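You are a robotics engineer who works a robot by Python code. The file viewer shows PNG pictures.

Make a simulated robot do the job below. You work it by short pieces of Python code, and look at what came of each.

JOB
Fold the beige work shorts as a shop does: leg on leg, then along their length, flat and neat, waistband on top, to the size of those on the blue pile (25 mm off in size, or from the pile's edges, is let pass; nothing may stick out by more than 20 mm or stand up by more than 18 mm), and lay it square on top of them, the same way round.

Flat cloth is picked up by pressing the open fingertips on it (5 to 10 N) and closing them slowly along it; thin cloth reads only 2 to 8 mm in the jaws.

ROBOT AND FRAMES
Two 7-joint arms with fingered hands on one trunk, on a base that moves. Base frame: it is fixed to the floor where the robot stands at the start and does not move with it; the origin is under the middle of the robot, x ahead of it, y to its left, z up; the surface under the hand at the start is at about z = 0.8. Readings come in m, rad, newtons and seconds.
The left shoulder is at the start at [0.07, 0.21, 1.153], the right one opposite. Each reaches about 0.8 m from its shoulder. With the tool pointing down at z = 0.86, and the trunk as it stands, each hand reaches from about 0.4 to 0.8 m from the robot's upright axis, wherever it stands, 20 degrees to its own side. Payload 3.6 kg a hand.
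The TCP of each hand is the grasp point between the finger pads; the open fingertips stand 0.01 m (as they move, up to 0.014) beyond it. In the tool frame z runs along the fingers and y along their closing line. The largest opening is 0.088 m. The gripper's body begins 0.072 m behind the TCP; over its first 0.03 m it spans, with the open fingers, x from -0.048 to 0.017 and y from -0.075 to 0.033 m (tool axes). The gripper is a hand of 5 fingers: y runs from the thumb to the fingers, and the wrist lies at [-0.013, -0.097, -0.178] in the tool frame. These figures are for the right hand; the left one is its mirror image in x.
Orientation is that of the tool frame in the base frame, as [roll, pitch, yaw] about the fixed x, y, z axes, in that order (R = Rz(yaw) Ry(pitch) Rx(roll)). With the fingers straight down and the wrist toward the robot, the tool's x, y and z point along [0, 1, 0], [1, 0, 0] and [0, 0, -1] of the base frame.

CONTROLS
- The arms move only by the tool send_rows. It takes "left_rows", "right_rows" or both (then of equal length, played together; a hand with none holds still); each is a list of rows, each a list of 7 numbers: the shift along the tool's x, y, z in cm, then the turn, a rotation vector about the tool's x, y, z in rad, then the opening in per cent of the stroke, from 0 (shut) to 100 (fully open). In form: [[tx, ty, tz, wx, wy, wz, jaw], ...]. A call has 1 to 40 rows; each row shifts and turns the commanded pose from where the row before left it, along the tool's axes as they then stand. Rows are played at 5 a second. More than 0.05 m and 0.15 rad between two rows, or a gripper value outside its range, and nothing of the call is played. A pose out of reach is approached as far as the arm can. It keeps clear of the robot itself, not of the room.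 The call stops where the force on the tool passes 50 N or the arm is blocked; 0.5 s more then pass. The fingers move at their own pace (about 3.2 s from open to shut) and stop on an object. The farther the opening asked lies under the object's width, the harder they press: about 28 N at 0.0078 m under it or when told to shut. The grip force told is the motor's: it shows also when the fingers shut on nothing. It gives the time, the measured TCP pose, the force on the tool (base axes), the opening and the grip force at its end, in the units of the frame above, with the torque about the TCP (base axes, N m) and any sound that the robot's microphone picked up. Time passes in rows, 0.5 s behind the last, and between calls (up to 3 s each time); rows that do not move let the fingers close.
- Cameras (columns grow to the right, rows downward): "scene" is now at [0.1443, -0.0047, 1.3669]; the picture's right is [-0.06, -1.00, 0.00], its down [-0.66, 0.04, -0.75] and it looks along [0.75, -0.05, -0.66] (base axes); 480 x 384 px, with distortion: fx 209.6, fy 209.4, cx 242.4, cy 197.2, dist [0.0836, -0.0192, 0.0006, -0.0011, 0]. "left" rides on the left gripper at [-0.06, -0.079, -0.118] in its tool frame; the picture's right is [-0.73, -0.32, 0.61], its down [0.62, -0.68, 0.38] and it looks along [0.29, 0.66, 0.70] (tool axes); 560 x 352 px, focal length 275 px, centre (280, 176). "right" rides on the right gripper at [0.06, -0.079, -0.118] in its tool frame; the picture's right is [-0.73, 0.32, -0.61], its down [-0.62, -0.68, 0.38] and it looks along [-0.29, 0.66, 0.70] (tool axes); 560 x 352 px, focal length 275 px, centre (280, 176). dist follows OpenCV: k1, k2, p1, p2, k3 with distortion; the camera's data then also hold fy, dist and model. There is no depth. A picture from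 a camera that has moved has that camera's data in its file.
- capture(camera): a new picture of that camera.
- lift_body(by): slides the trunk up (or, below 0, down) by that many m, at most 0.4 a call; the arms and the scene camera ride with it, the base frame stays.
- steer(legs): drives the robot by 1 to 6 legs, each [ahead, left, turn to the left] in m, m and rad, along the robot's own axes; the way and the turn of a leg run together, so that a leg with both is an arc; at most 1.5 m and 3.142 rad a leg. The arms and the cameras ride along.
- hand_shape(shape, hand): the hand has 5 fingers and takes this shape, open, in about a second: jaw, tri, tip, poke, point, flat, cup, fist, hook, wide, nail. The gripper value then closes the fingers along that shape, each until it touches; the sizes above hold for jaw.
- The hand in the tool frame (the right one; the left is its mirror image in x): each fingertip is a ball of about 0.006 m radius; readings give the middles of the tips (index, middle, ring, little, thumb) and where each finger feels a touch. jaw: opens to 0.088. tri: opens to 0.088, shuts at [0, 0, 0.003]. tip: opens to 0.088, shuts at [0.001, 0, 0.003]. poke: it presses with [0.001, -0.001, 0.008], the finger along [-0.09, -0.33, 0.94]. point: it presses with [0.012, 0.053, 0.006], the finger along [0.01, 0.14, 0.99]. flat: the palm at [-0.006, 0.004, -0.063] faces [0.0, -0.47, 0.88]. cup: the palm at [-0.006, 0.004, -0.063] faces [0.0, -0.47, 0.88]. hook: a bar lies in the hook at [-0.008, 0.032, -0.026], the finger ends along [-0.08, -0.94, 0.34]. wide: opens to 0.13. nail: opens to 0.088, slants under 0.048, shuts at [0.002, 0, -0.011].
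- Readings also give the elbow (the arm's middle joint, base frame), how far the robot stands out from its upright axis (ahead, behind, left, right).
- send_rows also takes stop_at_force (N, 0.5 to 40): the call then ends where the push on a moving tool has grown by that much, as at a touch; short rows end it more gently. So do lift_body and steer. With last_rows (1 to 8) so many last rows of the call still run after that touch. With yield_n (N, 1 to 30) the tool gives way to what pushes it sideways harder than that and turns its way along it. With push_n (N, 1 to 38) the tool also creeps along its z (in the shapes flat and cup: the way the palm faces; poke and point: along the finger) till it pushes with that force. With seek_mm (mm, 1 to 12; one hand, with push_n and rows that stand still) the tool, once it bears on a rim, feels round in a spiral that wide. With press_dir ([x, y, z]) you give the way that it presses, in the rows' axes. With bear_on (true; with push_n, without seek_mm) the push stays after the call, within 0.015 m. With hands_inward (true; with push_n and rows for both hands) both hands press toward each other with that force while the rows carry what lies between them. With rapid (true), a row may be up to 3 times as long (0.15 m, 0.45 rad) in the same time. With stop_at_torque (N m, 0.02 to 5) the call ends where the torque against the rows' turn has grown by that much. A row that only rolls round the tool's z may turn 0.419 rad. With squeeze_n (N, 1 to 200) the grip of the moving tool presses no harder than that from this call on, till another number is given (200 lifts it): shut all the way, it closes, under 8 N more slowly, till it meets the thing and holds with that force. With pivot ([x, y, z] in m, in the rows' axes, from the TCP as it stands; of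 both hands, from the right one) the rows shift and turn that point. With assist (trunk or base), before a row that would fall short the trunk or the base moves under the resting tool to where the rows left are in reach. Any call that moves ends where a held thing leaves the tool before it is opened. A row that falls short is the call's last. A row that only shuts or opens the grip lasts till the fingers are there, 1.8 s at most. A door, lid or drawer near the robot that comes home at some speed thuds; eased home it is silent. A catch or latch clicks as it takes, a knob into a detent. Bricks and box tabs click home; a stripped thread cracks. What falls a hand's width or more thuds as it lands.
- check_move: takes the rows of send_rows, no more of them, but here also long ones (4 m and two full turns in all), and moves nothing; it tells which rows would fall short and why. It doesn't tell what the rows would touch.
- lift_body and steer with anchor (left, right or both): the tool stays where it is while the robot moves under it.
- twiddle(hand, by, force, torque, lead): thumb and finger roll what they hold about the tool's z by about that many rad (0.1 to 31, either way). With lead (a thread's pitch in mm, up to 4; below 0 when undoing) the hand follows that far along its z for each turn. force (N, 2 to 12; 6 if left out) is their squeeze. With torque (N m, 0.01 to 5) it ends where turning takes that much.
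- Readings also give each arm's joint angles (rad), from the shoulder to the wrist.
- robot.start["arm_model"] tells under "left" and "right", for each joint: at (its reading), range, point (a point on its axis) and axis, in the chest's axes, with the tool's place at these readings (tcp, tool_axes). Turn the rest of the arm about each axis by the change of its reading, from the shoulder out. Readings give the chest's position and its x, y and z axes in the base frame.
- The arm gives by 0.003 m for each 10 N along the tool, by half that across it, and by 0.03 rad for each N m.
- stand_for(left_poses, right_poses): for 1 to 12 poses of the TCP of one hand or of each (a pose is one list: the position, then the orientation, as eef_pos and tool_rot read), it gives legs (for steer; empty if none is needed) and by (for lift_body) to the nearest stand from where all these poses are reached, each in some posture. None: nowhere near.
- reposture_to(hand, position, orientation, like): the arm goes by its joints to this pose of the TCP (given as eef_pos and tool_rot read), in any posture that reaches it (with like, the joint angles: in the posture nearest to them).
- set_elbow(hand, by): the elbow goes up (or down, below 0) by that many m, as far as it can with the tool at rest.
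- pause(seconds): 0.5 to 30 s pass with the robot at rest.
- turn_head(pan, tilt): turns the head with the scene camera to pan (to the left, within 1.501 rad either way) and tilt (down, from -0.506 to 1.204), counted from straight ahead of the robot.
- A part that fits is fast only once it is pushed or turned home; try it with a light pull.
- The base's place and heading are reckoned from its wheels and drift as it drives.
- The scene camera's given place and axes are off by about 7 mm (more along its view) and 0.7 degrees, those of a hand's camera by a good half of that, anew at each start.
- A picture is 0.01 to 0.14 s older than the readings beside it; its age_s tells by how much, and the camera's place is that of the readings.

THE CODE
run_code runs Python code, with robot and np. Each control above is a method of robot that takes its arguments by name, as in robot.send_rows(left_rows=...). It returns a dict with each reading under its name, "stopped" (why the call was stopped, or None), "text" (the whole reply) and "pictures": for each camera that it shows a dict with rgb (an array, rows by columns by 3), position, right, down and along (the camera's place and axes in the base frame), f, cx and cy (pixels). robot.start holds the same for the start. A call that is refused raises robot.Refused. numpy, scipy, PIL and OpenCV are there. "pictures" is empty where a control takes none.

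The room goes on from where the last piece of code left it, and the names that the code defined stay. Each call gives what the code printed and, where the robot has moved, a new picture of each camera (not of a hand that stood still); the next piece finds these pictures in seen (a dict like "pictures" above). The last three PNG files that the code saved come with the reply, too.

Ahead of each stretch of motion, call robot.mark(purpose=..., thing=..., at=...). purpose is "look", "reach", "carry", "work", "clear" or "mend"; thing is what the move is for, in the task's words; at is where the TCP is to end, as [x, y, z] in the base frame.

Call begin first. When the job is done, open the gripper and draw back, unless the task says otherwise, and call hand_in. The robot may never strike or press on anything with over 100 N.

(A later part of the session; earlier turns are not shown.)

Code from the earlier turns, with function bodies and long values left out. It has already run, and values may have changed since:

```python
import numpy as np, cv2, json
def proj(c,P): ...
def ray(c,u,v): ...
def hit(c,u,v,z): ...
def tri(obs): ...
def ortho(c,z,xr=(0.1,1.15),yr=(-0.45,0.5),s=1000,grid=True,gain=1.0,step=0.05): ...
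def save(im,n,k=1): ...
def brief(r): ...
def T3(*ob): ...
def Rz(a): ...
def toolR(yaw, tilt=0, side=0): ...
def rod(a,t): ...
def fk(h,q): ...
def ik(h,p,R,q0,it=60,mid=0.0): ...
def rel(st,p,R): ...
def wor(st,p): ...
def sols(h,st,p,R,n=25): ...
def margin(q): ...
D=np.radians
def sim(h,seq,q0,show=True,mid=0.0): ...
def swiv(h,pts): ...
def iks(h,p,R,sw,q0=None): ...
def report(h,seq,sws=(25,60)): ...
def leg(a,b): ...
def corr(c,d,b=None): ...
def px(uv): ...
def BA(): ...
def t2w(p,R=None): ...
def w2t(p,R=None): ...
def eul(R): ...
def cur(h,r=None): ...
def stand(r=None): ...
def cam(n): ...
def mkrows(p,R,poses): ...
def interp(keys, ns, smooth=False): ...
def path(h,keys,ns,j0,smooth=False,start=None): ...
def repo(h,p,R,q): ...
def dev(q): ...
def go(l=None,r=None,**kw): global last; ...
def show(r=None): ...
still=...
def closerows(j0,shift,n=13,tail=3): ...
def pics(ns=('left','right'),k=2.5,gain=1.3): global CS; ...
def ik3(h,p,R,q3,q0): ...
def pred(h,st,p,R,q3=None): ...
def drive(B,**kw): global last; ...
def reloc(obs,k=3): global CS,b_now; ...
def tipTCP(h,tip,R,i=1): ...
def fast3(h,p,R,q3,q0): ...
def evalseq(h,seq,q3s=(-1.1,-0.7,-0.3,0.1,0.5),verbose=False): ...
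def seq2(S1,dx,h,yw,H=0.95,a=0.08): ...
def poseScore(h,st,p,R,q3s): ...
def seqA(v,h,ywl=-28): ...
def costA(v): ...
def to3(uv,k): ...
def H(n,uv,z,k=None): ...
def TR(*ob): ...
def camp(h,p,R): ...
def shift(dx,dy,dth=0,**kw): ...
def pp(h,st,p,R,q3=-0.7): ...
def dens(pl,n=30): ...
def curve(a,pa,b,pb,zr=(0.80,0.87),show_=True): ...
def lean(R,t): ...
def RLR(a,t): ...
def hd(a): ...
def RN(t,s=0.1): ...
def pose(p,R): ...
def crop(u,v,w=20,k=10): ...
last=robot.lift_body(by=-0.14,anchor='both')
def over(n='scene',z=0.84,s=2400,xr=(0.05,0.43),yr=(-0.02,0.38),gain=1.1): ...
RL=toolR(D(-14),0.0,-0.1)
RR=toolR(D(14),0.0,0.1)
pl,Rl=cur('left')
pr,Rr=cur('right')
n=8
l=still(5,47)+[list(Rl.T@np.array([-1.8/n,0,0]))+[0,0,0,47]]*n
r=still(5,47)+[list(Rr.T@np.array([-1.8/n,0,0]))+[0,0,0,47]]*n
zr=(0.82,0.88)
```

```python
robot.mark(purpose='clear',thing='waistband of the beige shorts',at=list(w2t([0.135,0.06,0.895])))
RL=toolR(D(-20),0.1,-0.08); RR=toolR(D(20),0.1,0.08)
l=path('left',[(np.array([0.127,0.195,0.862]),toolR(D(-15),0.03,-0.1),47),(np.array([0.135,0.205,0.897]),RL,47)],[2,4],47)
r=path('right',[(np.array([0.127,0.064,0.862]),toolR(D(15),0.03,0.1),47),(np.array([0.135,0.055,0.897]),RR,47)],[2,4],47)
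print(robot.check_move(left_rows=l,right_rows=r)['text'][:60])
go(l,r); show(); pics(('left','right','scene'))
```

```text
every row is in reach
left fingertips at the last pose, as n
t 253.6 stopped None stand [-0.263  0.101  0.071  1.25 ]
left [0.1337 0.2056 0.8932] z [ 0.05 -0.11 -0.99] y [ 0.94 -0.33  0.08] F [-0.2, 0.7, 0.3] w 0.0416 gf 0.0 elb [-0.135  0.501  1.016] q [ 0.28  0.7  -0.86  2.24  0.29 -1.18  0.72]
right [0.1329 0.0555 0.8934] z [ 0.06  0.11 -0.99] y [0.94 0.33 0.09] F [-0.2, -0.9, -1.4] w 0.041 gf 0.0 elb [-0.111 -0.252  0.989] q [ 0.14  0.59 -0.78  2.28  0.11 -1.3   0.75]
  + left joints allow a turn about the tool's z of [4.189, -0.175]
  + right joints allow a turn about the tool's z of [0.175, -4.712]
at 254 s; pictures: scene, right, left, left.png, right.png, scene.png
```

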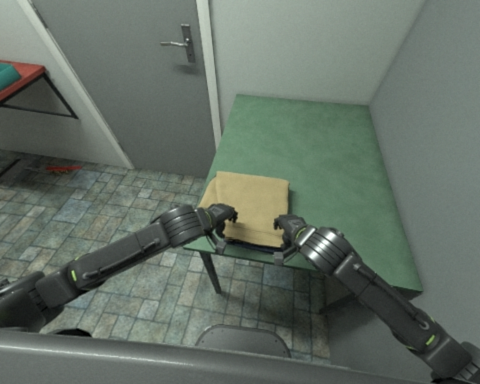

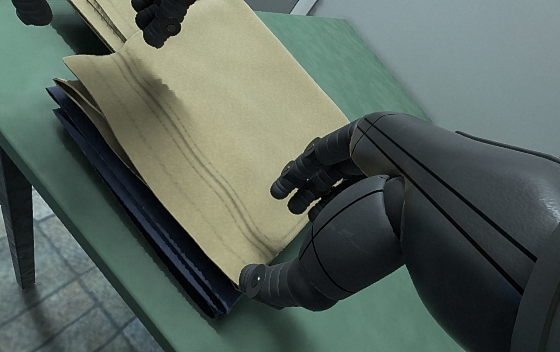

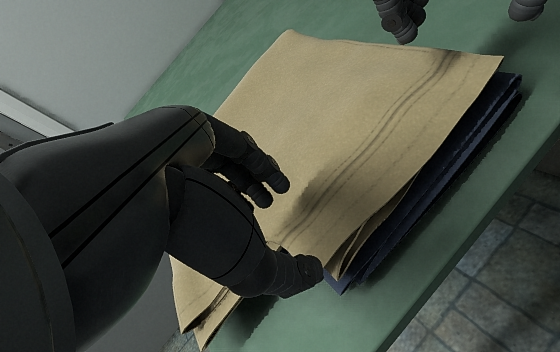

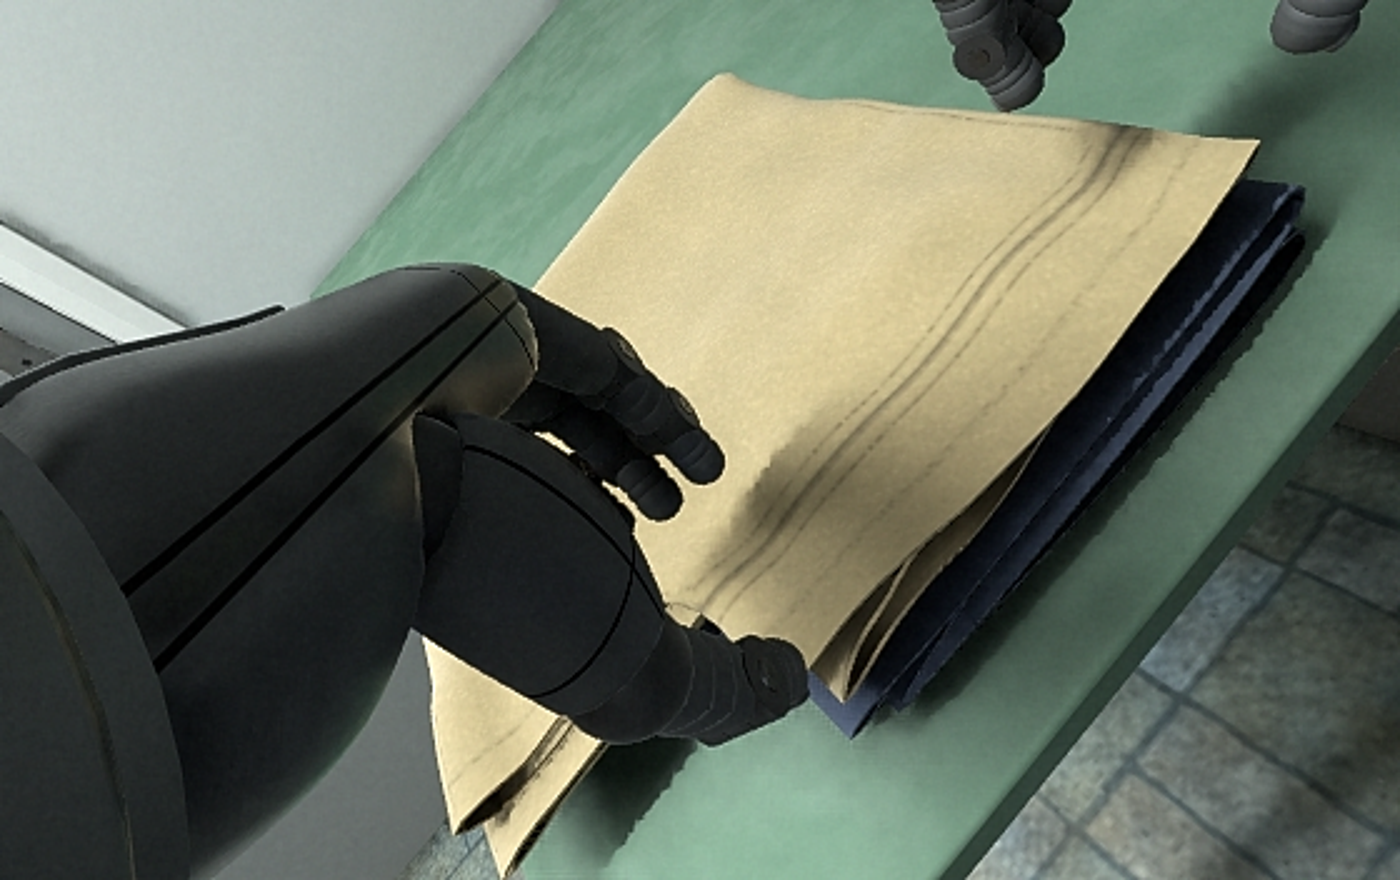

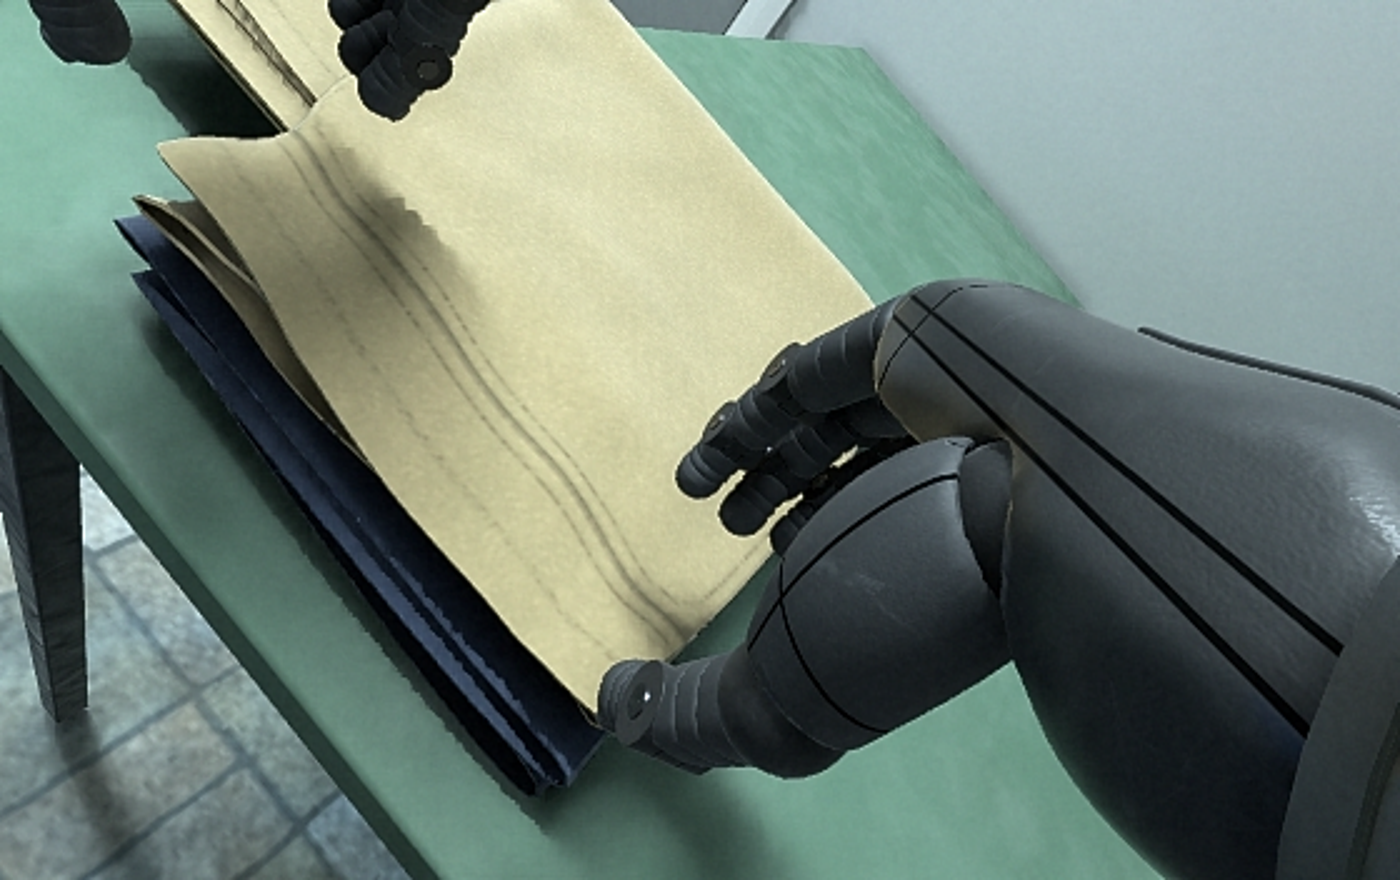

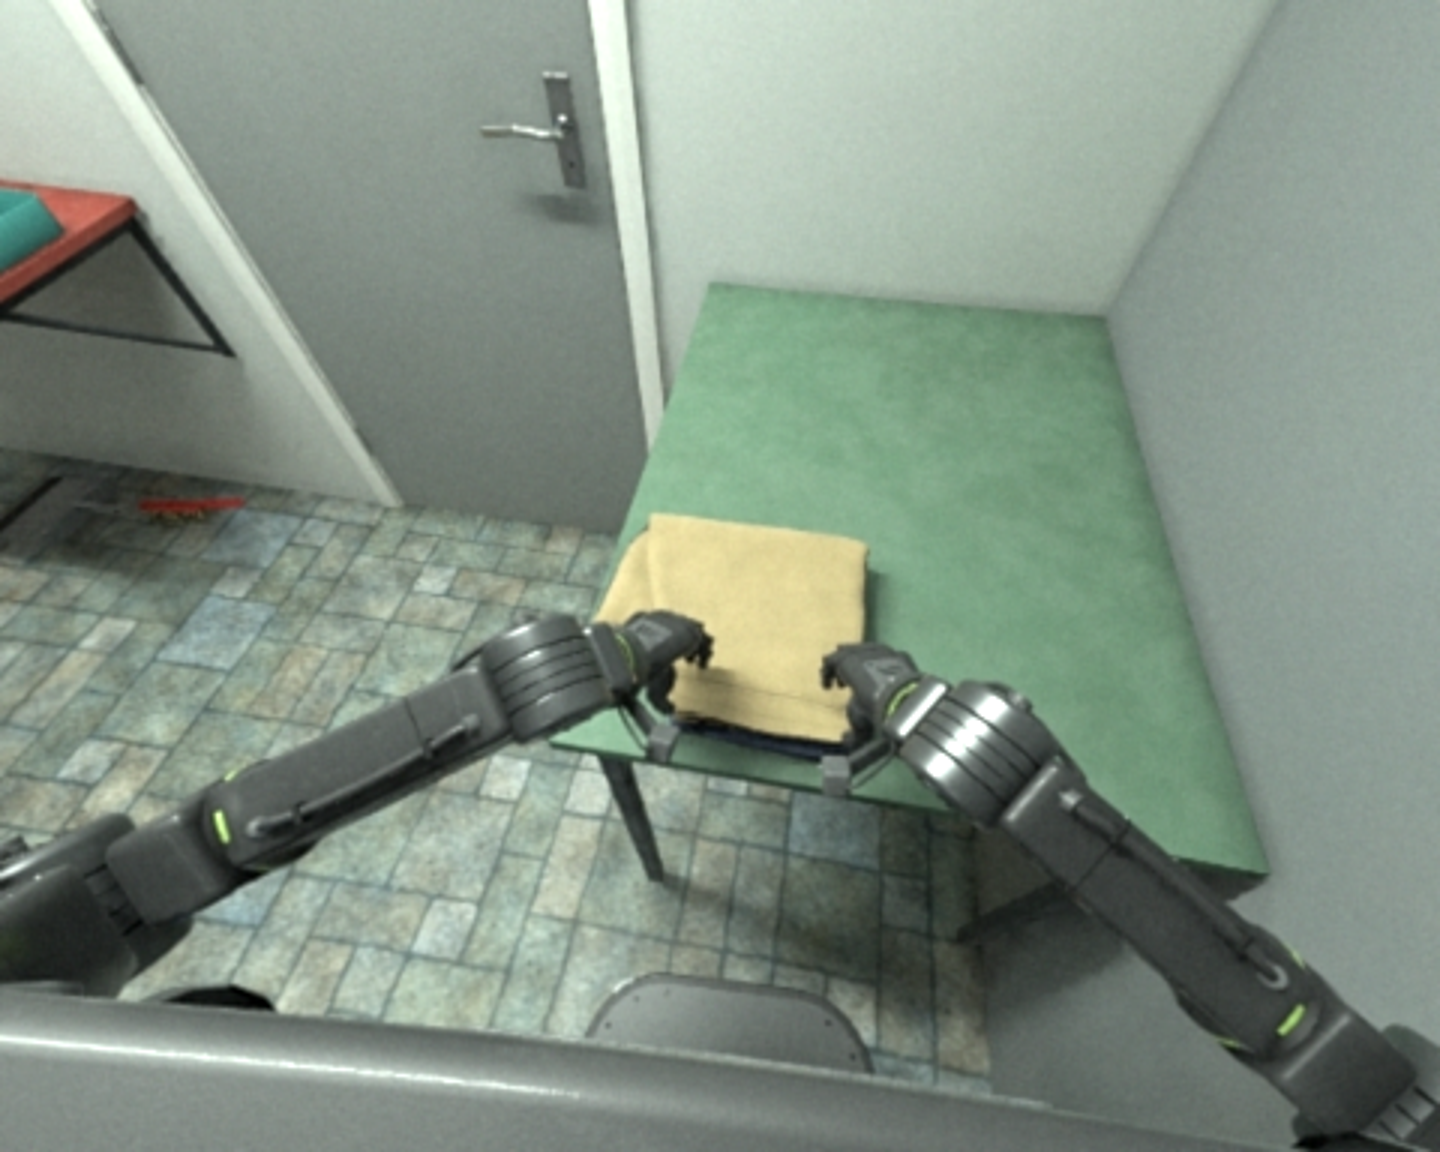

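```python
print('low outer corner',TR(('right',(137,197)),('left',(845,702))))
print('pile outer corner',TR(('right',(116,222)),('left',(852,738))))
print('top outer corner',TR(('right',(160,145)),('scene',(676,709))),[np.round(H('right',(160,145),z),3) for z in (0.845,0.85,0.855)])
print('crease corner',[np.round(H('left',(1260,141),z),3) for z in (0.84,0.845,0.85)])
print('nose R',TR(('left',(722,73)),('scene',(866,543))))
print('edge1');curve('right',[(175,170),(205,210),(262,290),(320,390),(380,475),(500,620),(580,710)],'left',[(808,668),(860,605),(905,560),(1045,430),(1140,315),(1200,230),(1260,141)],(0.82,0.88))
def sweep(a,b,xr,yr,zs,s=1500,w=27):
    best=None
    def prep(c,z):
        im=ortho(c,z,xr,yr,s,grid=False).astype(np.float32).mean(2)
        return cv2.GaussianBlur(im,(0,0),1.0)-cv2.GaussianBlur(im,(0,0),4),im>0
    S=[]
    for z in zs:
        A,ma=prep(a,z);B,mb=prep(b,z); f=lambda x:cv2.blur(x,(w,w))
        n=f(A*B)/np.sqrt(f(A*A)*f(B*B)+1e-6); n[f((ma&mb).astype(np.float32))<0.999]=-1; S.append(n)
    S=np.array(S); return zs[S.argmax(0)],S.max(0)
xr=(0.10,0.40);yr=(0.02,0.34)
Z,Q=sweep(CS['left'],CS['right'],xr,yr,np.arange(0.825,0.875,0.0005))
def table(Z,Q,xr,yr,s=1500,d=0.02,th=0.45):
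    ys=np.arange(yr[1]-0.01,yr[0],-d); print('     '+' '.join('%4d'%(y*1000) for y in ys))
    for x in np.arange(xr[1]-0.01,xr[0],-d):
        row=[]
        for y in ys:
            i=int((xr[1]-x)*s);j=int((yr[1]-y)*s); z=Z[max(i-8,0):i+8,max(j-8,0):j+8];q=Q[max(i-8,0):i+8,max(j-8,0):j+8]>th
            row.append('%4.0f'%(np.median(z[q])*1000-800) if q.mean()>0.3 else '   .')
        print('%4d '%(x*1000)+' '.join(row))
table(Z,Q,xr,yr)
```

```text
low outer corner (array([0.1153, 0.2148, 0.8418]), [array([-1.1,  0.5]), array([-0.9, -0.8])])
pile outer corner (array([0.1155, 0.2225, 0.8247]), [array([-0.3,  0.1]), array([-0.2, -0.2])])
top outer corner (array([0.118 , 0.2106, 0.8631]), [array([ 0.4, -0.1]), array([-0. ,  0.1])]) [array([0.128, 0.228, 0.845]), array([0.125, 0.223, 0.85 ]), array([0.122, 0.218, 0.855])]
crease corner [array([0.124, 0.031, 0.84 ]), array([0.122, 0.035, 0.845]), array([0.119, 0.04 , 0.85 ])]
nose R (array([0.367 , 0.0335, 0.8601]), [array([-1.3,  0.4]), array([0.3, 0.4])])
edge1
    (175, 170) [0.124 0.214 0.85 ] d 3 amb [0.848 0.88 ]
    (205, 210) [0.133 0.214 0.834] d 1 amb [0.829 0.871]
    (262, 290) [0.126 0.181 0.842] d 0 amb [0.822 0.855]
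    (320, 390) [0.12  0.148 0.844] d 1 amb [0.832 0.857]
    (380, 475) [0.13  0.127 0.822] d 1 amb [0.82 0.88]
    (500, 620) [0.119 0.074 0.844] d 0 amb [0.82  0.864]
    (580, 710) [0.131 0.04  0.824] d 0 amb [0.82  0.845]
      330  310  290  269  249  229  209  189  169  149  129  109   89   69   49   29
 390    .    .    .    .    .    .    .    .   58   58   48    .   50   73    .   43
 370    .    .    .    .    .    .    .    .   66   67   67   68    .    .    .    .
 350    .    .    .    .    .    .    .    .   74   73   69   69    .    .    .    .
 329    .    .    .    .    .    .    .    .   74   74   74   75    .    .    .    .
 309    .    .    .    .    .    .    .    .    .    .    .    .    .    .    .    .
 289    .    .    .    .    .    .    .    .    .    .    .    .    .    .   65    .
 269    .    .    .    .    .    .    .    .    .    .    .    .    .    .    .    .
 249    .    .    .    .    .    .    .    .    .    .    .    .    .    .    .    .
 229    .    .    .    .    .    .    .    .    .    .    .    .    .    .    .    .
 209    .    .    .    .    .    .    .    .   26   53    .    .    .    .    .    .
 189    .    .    .    .    .    .    .    .   30   53   53    .   28    .    .   45
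 169    .    .   28    .    .    .   47   52   36   43   38   50   43   43   48   45
 149    .    .    .   25   39    .   49   51   49   47   45   60   47   44   51    .
 129    .    .    .    .    .    .   39   48   46   41   39   39   41   42   45    .
 109    .    .    .    .    .   25    .    .   25    .   25   44   47   36   48   27
at 254 s; pictures: none, as the robot has not moved
```

```python
def sil(n,uvs,x):
    out=[]
    for uv in uvs:
        c=CS[n]['position']; p=H(n,uv,0.85); d=p-c; q=c+d*(x-c[0])/d[0]; out.append(q)
        print(n,uv,np.round(q,3),'elev %.0f'%np.degrees(np.arctan2(-d[2],d[0])))
    return out
sil('left',[(722,73),(700,92),(660,135),(630,168),(590,222),(540,282)],0.375)
sil('right',[(612,2),(660,52),(720,125),(800,218),(870,300)],0.375)
sil('scene',[(651,513),(700,519),(760,525),(810,531),(845,537),(866,543)],0.375)
save(cv2.resize(np.ascontiguousarray(np.clip(CS['right']['rgb'][30:150,30:170]*1.3,0,255).astype(np.uint8)),None,fx=8,fy=8,interpolation=cv2.INTER_CUBIC),'c1.png')
save(cv2.resize(np.ascontiguousarray(CS['scene']['rgb'][160:270,180:305]),None,fx=9,fy=9,interpolation=cv2.INTER_CUBIC),'c2.png')
```

```text
left (722, 73) [0.375 0.028 0.856] elev 24
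left (700, 92) [0.375 0.044 0.858] elev 24
left (660, 135) [0.375 0.075 0.86 ] elev 23
left (630, 168) [0.375 0.098 0.86 ] elev 23
left (590, 222) [0.375 0.133 0.858] elev 24
left (540, 282) [0.375 0.173 0.858] elev 24
right (612, 2) [0.375 0.287 0.858] elev 24
right (660, 52) [0.375 0.25  0.861] elev 23
right (720, 125) [0.375 0.2   0.86 ] elev 23
right (800, 218) [0.375 0.136 0.861] elev 23
right (870, 300) [0.375 0.08  0.862] elev 23
scene (651, 513) [0.375 0.3   0.855] elev 49
scene (700, 519) [0.375 0.238 0.856] elev 49
scene (760, 525) [0.375 0.163 0.86 ] elev 49
scene (810, 531) [0.375 0.102 0.861] elev 48
scene (845, 537) [0.375 0.06  0.858] elev 49
scene (866, 543) [0.375 0.034 0.853] elev 49
at 254 s; pictures: c1.png, c2.png
```

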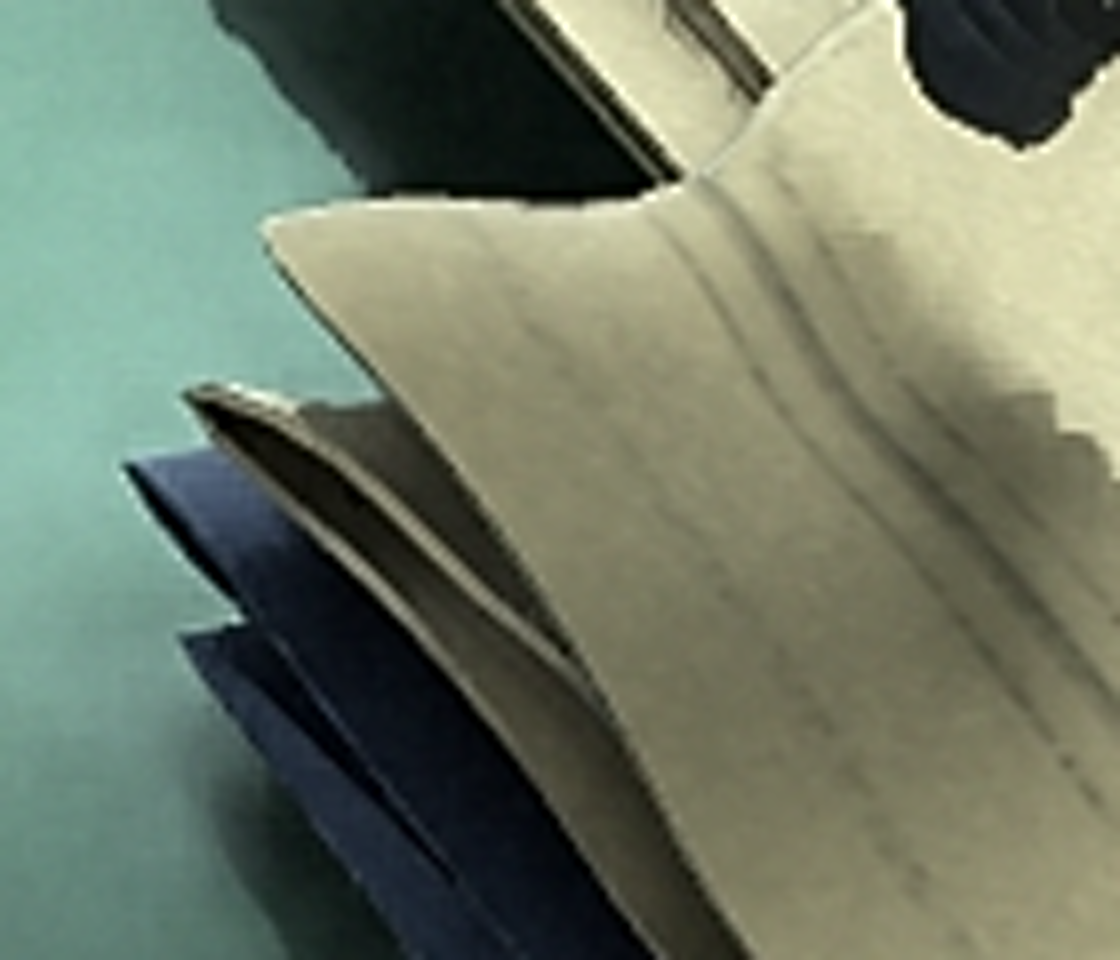

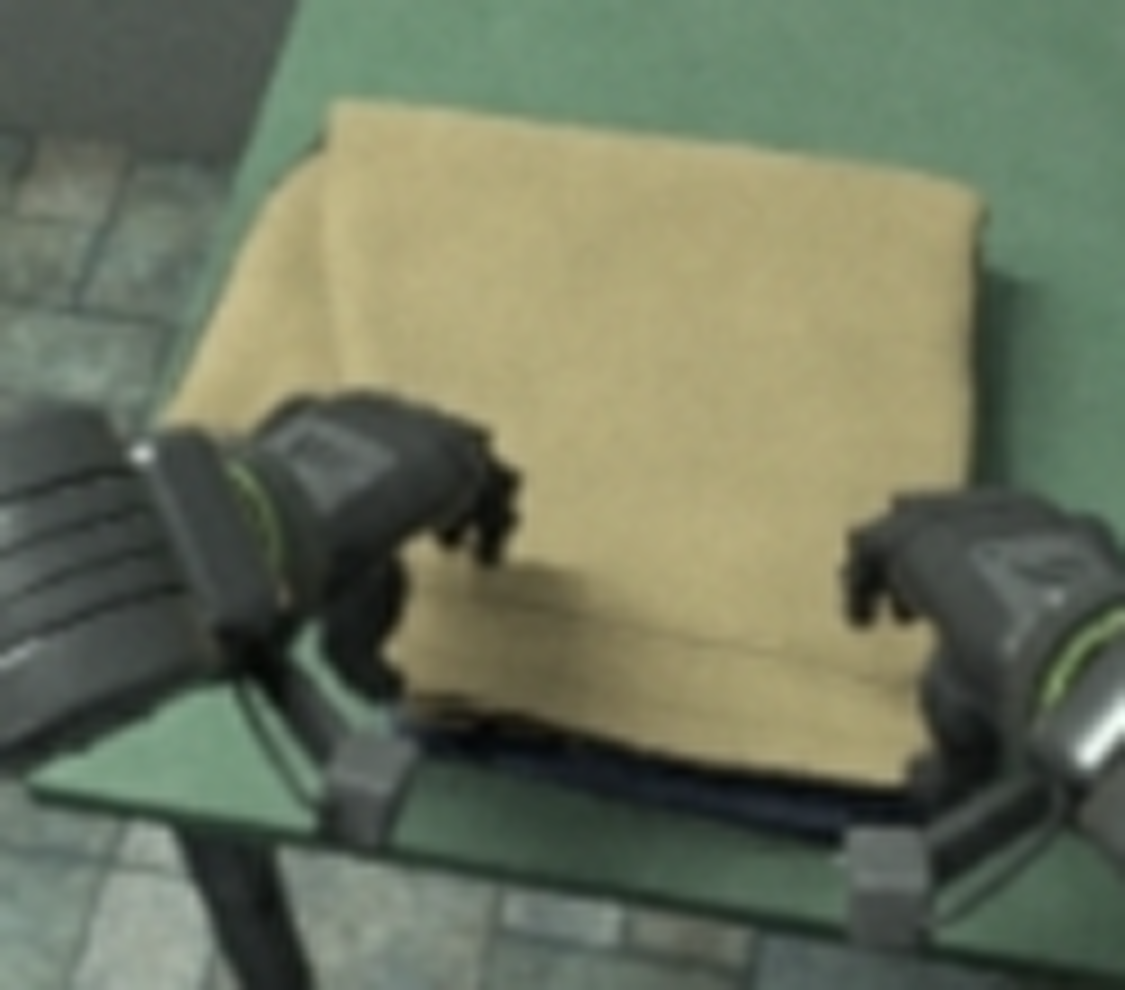

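```python
RL=toolR(D(-20),0.3,-0.03)
tp=tipTCP('left',[0.127,0.211,0.845],RL,4); print(tp)
robot.mark(purpose='work',thing='waistband corner of the beige shorts',at=list(w2t(tp)))
l=path('left',[(tp+[0.002,0,0.028],RL,47),(tp+[0,0,0.002],RL,47)],[3,4],47)
go(l); show()
go(still(10,47),push_n=6); show(); pics(('left','right'))
p,R=cur('left'); print([np.round(p+R@np.array(t),3) for t in last['left_fingertips']])
```

```text
[0.1511 0.2028 0.8556]
t 255.5 stopped None stand [-0.263  0.101  0.071  1.25 ]
left [0.1505 0.2026 0.8575] z [ 0.27 -0.12 -0.95] y [ 0.9  -0.32  0.3 ] F [0.0, 1.4, 1.7] w 0.0416 gf 0.1 elb [-0.172  0.49   0.999] q [ 0.12  0.66 -0.86  2.12 -0.07 -0.87  0.78]
right [0.1329 0.0555 0.8933] z [ 0.06  0.11 -0.99] y [0.94 0.33 0.09] F [-0.5, -0.9, -1.3] w 0.041 gf 0.1 elb [-0.111 -0.252  0.989] q [ 0.14  0.58 -0.78  2.28  0.11 -1.3   0.75]
  + left joints allow a turn about the tool's z of [1.047, -1.222]
t 257.9 stopped None stand [-0.263  0.101  0.071  1.25 ]
left [0.1521 0.202  0.8533] z [ 0.27 -0.12 -0.95] y [ 0.9  -0.32  0.3 ] F [-1.1, 1.7, 5.0] w 0.0419 gf 0.1 elb [-0.171  0.488  0.998] q [ 0.13  0.66 -0.86  2.1  -0.07 -0.86  0.77]
right [0.1327 0.0555 0.8933] z [ 0.06  0.11 -0.99] y [0.94 0.33 0.09] F [-0.5, -1.0, -1.0] w 0.041 gf 0.1 elb [-0.111 -0.252  0.989] q [ 0.14  0.58 -0.78  2.28  0.11 -1.3   0.75]
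  + left_mean force [-0.12, 1.15, 2.94]
  + right_mean force [-0.29, -0.76, -1.51]
  + left joints allow a turn about the tool's z of [1.047, -1.222]
[array([0.175, 0.187, 0.859]), array([0.181, 0.202, 0.858]), array([0.184, 0.215, 0.861]), array([0.187, 0.228, 0.871]), array([0.129, 0.211, 0.843])]
at 258 s; pictures: scene, left, left.png, right.png
```

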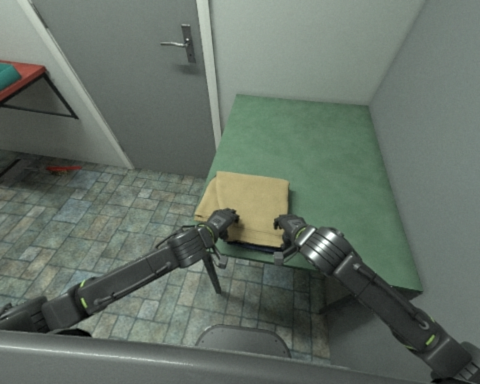

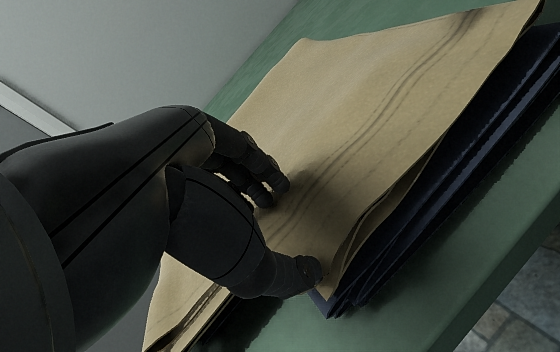

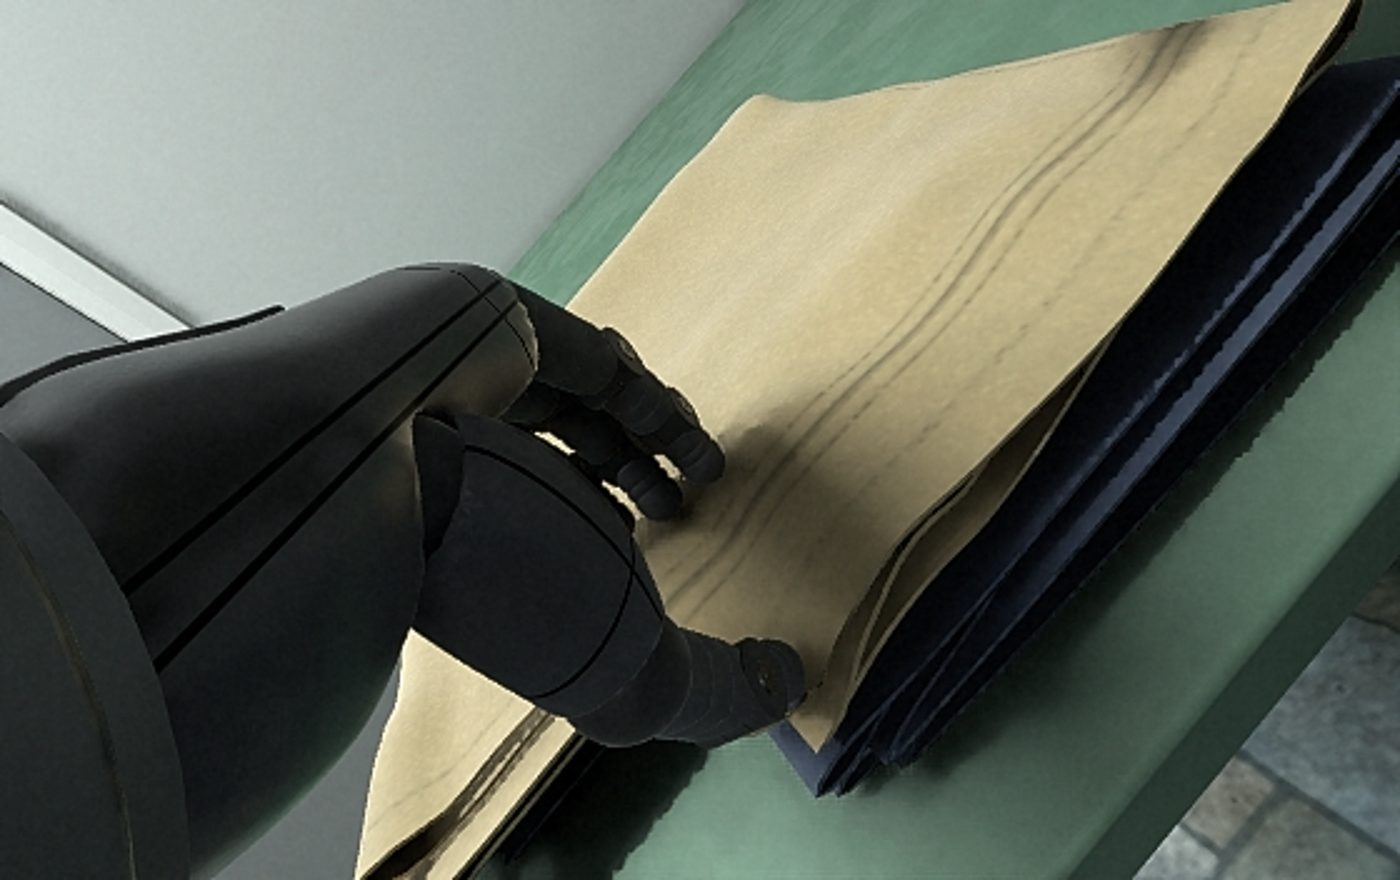

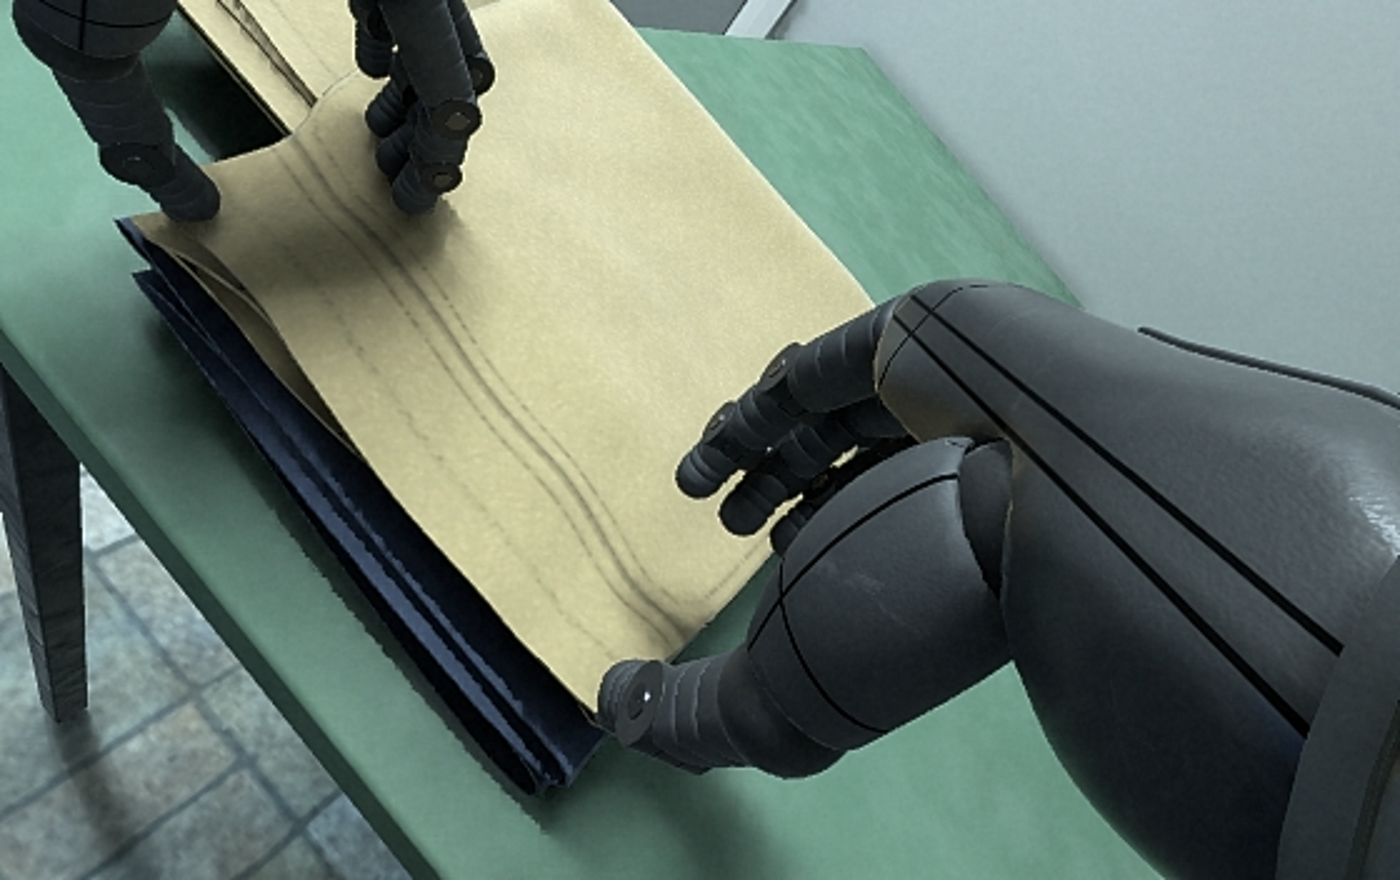

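```python
robot.mark(purpose='clear',thing='waistband corner of the beige shorts',at=list(w2t([0.165,0.225,0.91])))
l=path('left',[(np.array([0.152,0.203,0.872]),RL,47),(np.array([0.165,0.225,0.915]),toolR(D(-15),0.2,0),60)],[2,4],47)
go(l); show(); pics(('left','right','scene'))
```

```text
t 259.7 stopped None stand [-0.263  0.101  0.071  1.25 ]
left [0.165  0.2255 0.9136] z [ 0.19 -0.06 -0.98] y [ 0.95 -0.25  0.2 ] F [-0.4, 0.5, 0.6] w 0.0515 gf 0.1 elb [-0.139  0.497  1.011] q [ 0.26  0.68 -0.8   2.25  0.13 -1.18  0.74]
right [0.133  0.0555 0.8932] z [ 0.06  0.11 -0.99] y [0.94 0.33 0.09] F [-0.3, -0.5, -1.6] w 0.041 gf 0.0 elb [-0.111 -0.252  0.989] q [ 0.14  0.59 -0.78  2.28  0.11 -1.3   0.75]
  + left joints allow a turn about the tool's z of [4.712, -0.349]
at 260 s; pictures: scene, left, left.png, right.png, scene.png
```

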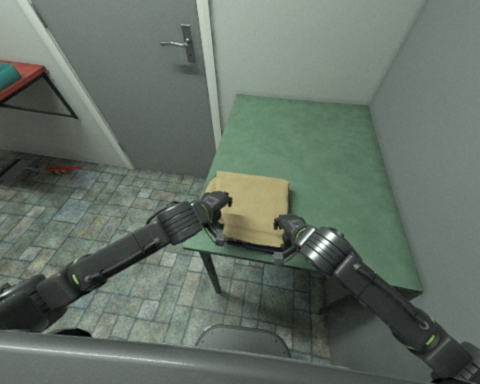

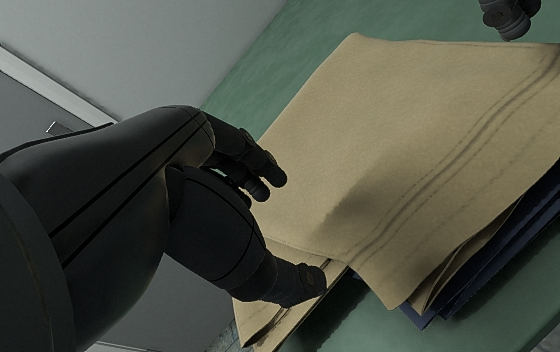

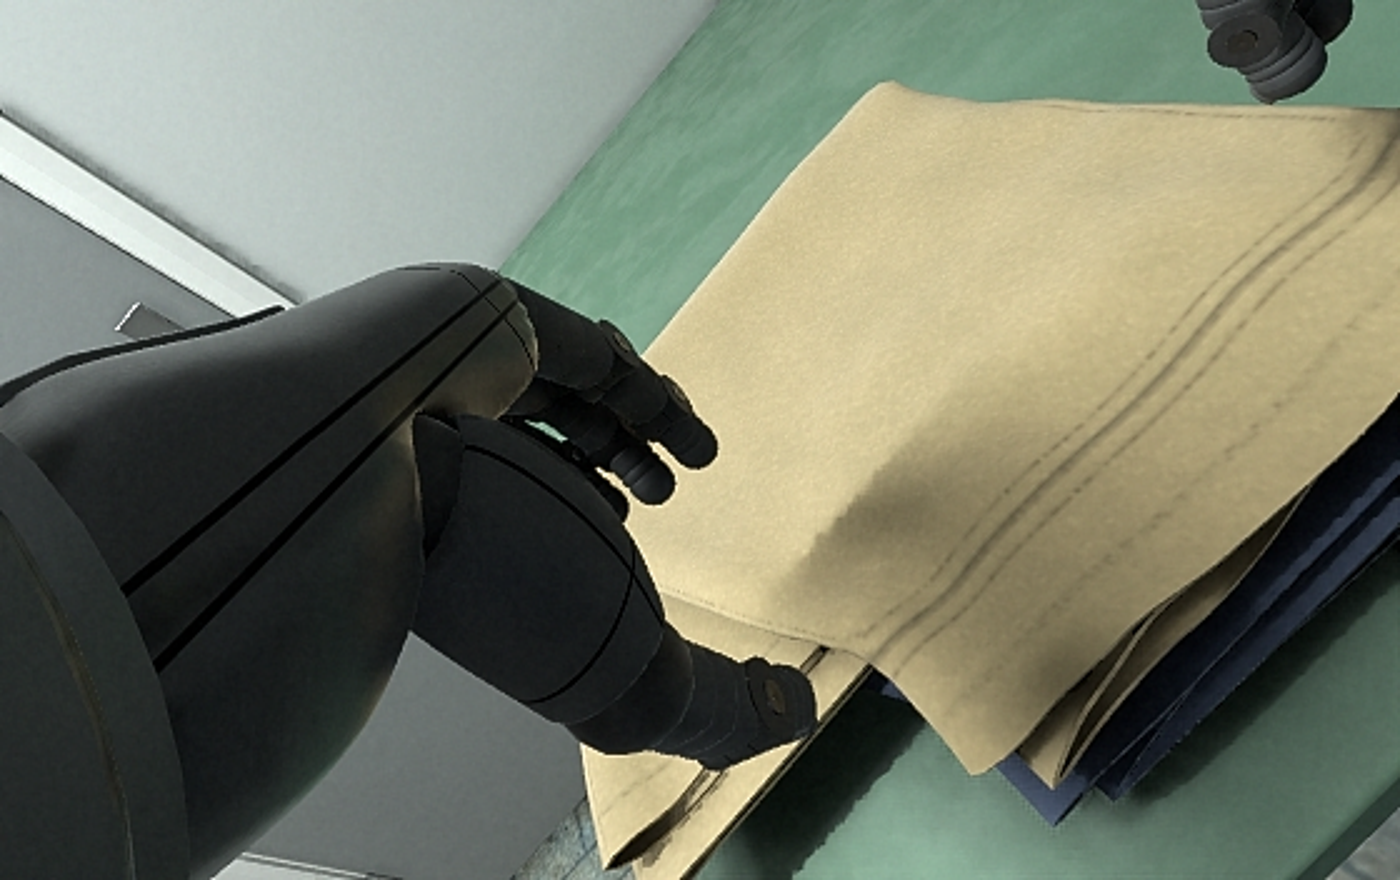

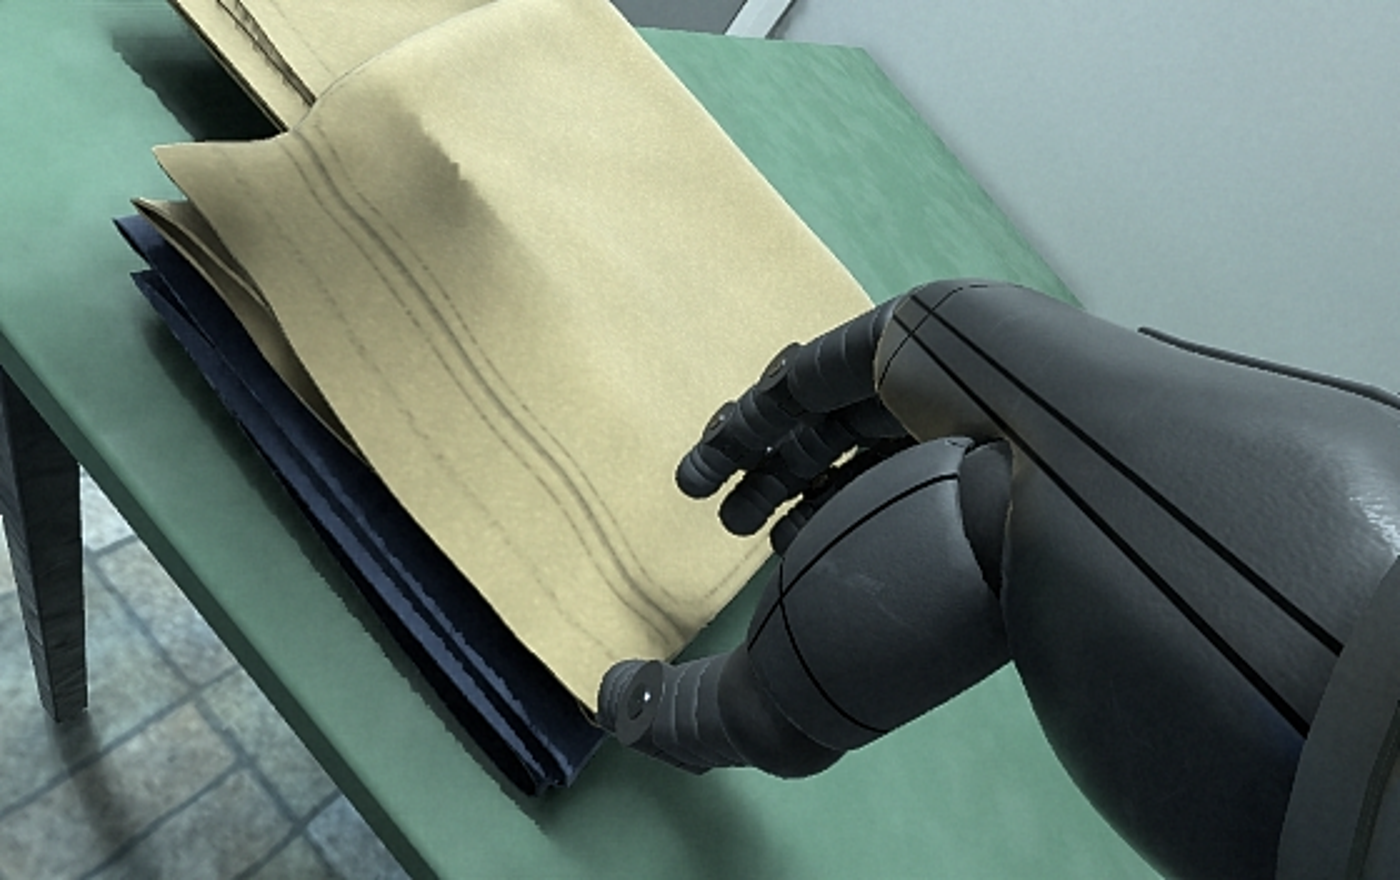

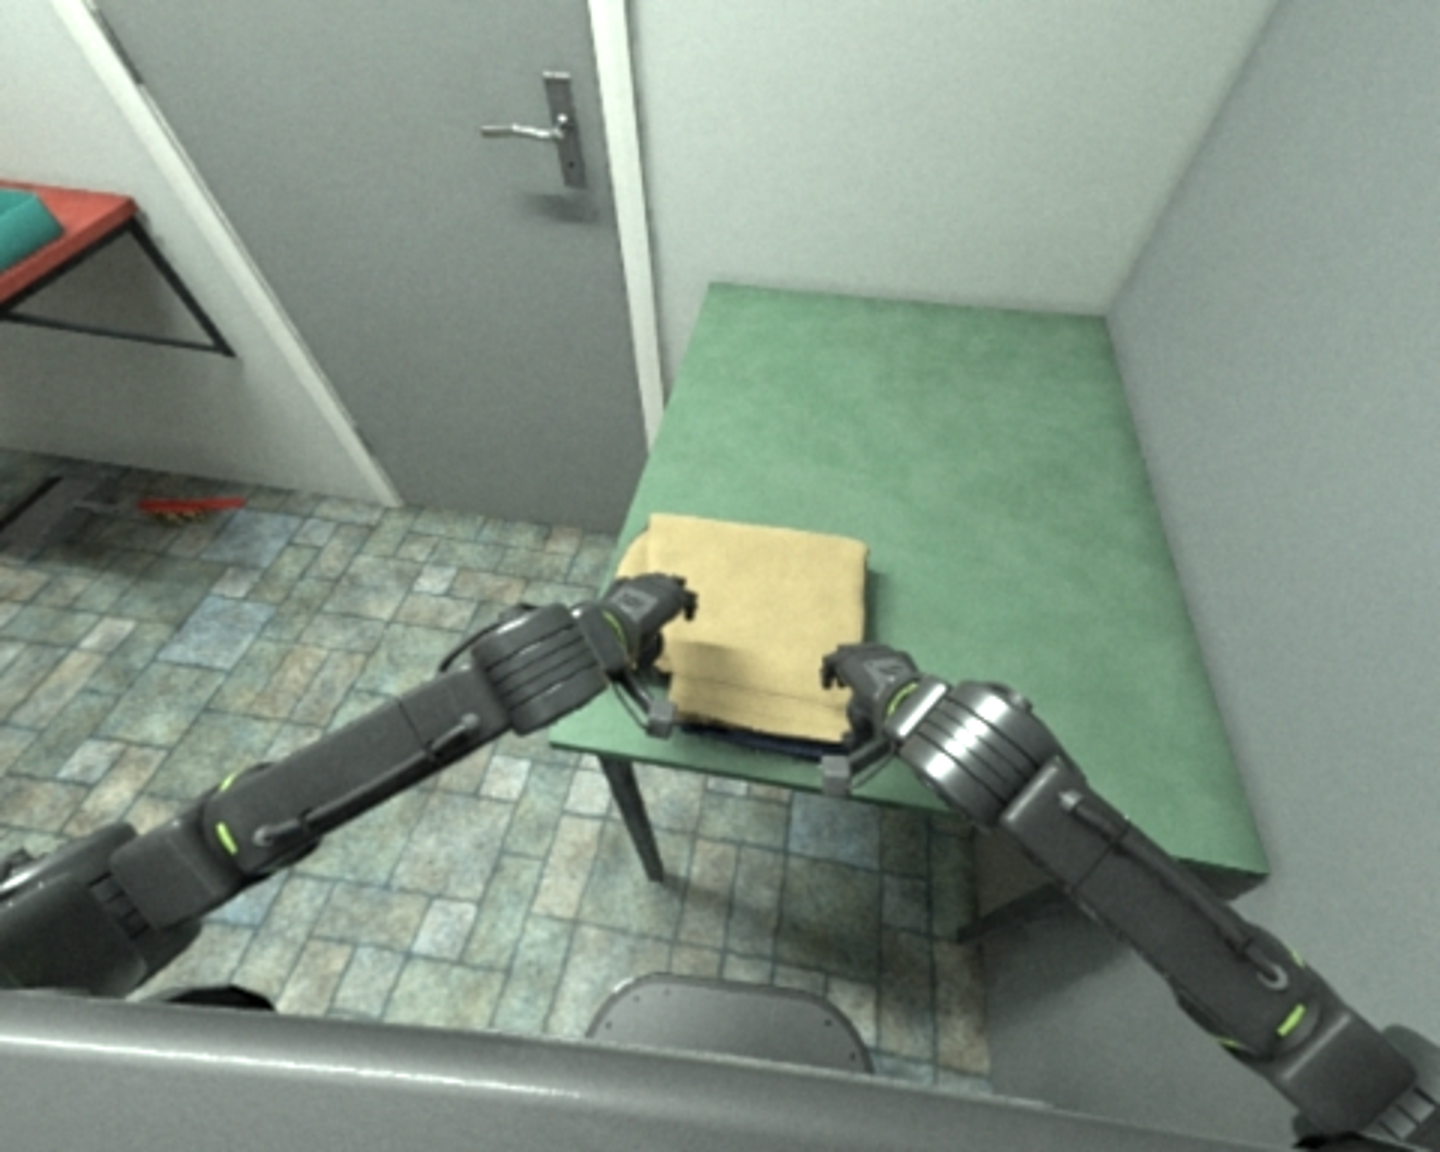

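```python
print('top outer corner',TR(('right',(154,148)),('left',(976,773))))
print('low outer corner',TR(('right',(133,200)),('left',(1057,788))))
print('pile outer corner',TR(('right',(114,221)),('left',(1057,826))))
print('stitch end',TR(('right',(293,131)),('left',(868,655))))
print('side edge');curve('right',[(190,145),(230,142),(270,139),(300,120),(325,88),(370,62),(420,32),(480,4)],'left',[(976,773),(940,738),(900,688),(868,655),(830,645),(790,636),(720,610),(665,592)],(0.825,0.88))
print('edge1');curve('right',[(170,178),(200,215),(240,268),(275,315),(300,365),(345,430),(380,478)],'left',[(976,773),(1020,745),(1070,690),(1125,632),(1180,590),(1250,535),(1310,485),(1398,395)],(0.825,0.88))
print('hem top corner',[np.round(H('left',(607,866),z),3) for z in (0.835,0.845,0.855)])
```

```text
top outer corner (array([0.125 , 0.2246, 0.8473]), [array([-0.3,  0.1]), array([-0.2, -0.3])])
low outer corner (array([0.1144, 0.2145, 0.8413]), [array([-1.2,  0.3]), array([-0.9, -1.1])])
pile outer corner (array([0.1148, 0.2221, 0.8254]), [array([-0.7,  0.1]), array([-0.5, -0.7])])
stitch end (array([0.1631, 0.2252, 0.8496]), [array([ 0.8, -0.3]), array([0.6, 0.8])])
side edge
    (190, 145) [0.134 0.226 0.846] d 0 amb [0.845 0.848]
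    (230, 142) [0.145 0.226 0.846] d 1 amb [0.845 0.848]
    (270, 139) [0.156 0.225 0.847] d 1 amb [0.845 0.848]
    (300, 120) [0.165 0.227 0.852] d 1 amb [0.85  0.854]
    (325, 88) [0.178 0.235 0.855] d 1 amb [0.853 0.858]
    (370, 62) [0.203 0.247 0.854] d 0 amb [0.852 0.856]
    (420, 32) [0.236 0.264 0.853] d 0 amb [0.851 0.856]
    (480, 4) [0.263 0.266 0.865] d 62 amb [0.853 0.875]
edge1
    (170, 178) [0.119 0.208 0.854] d 0 amb [0.832 0.861]
    (200, 215) [0.121 0.199 0.852] d 1 amb [0.845 0.86 ]
    (240, 268) [0.122 0.184 0.848] d 1 amb [0.838 0.874]
    (275, 315) [0.105 0.151 0.877] d 0 amb [0.831 0.88 ]
    (300, 365) [0.13  0.165 0.825] d 0 amb [0.825 0.866]
    (345, 430) [0.115 0.132 0.851] d 0 amb [0.83  0.858]
    (380, 478) [0.117 0.12  0.845] d 0 amb [0.836 0.853]
hem top corner [array([0.192, 0.339, 0.835]), array([0.184, 0.331, 0.845]), array([0.176, 0.323, 0.855])]
at 260 s; pictures: none, as the robot has not moved
```

```python
robot.mark(purpose='reach',thing='fold of the beige shorts',at=list(w2t([0.29,0.10,0.86])))
last=robot.hand_shape(shape='flat',hand='left')
last=robot.hand_shape(shape='flat',hand='right'); show()
print(last['left_fingertips']); print(last['right_fingertips']); pics(('left','right','scene'))
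```

```text
t 261.5 stopped None stand [-0.263  0.101  0.071  1.25 ]
left [0.1649 0.2256 0.9134] z [ 0.2  -0.06 -0.98] y [ 0.95 -0.25  0.2 ] F [-0.3, 0.3, 0.6] w 0.0 gf 0.1 elb [-0.139  0.497  1.011] q [ 0.26  0.68 -0.8   2.25  0.13 -1.18  0.74]
right [0.133  0.0555 0.8933] z [ 0.06  0.11 -0.99] y [0.94 0.33 0.09] F [-0.3, -0.7, -1.7] w 0.0806 gf 0.0 elb [-0.111 -0.252  0.989] q [ 0.14  0.59 -0.78  2.28  0.11 -1.3   0.75]
[[-0.009, 0.0814, -0.0213], [0.0093, 0.0891, -0.0162], [0.0281, 0.0821, -0.0196], [0.0464, 0.0647, -0.0317], [-0.034, 0.0464, -0.0402]]
[[0.0091, 0.0765, -0.0163], [-0.0097, 0.0828, -0.0105], [-0.0264, 0.077, -0.0152], [-0.0453, 0.0593, -0.0261], [0.0368, 0.0458, -0.0383]]
at 261 s; pictures: scene, right, left, left.png, right.png, scene.png
```

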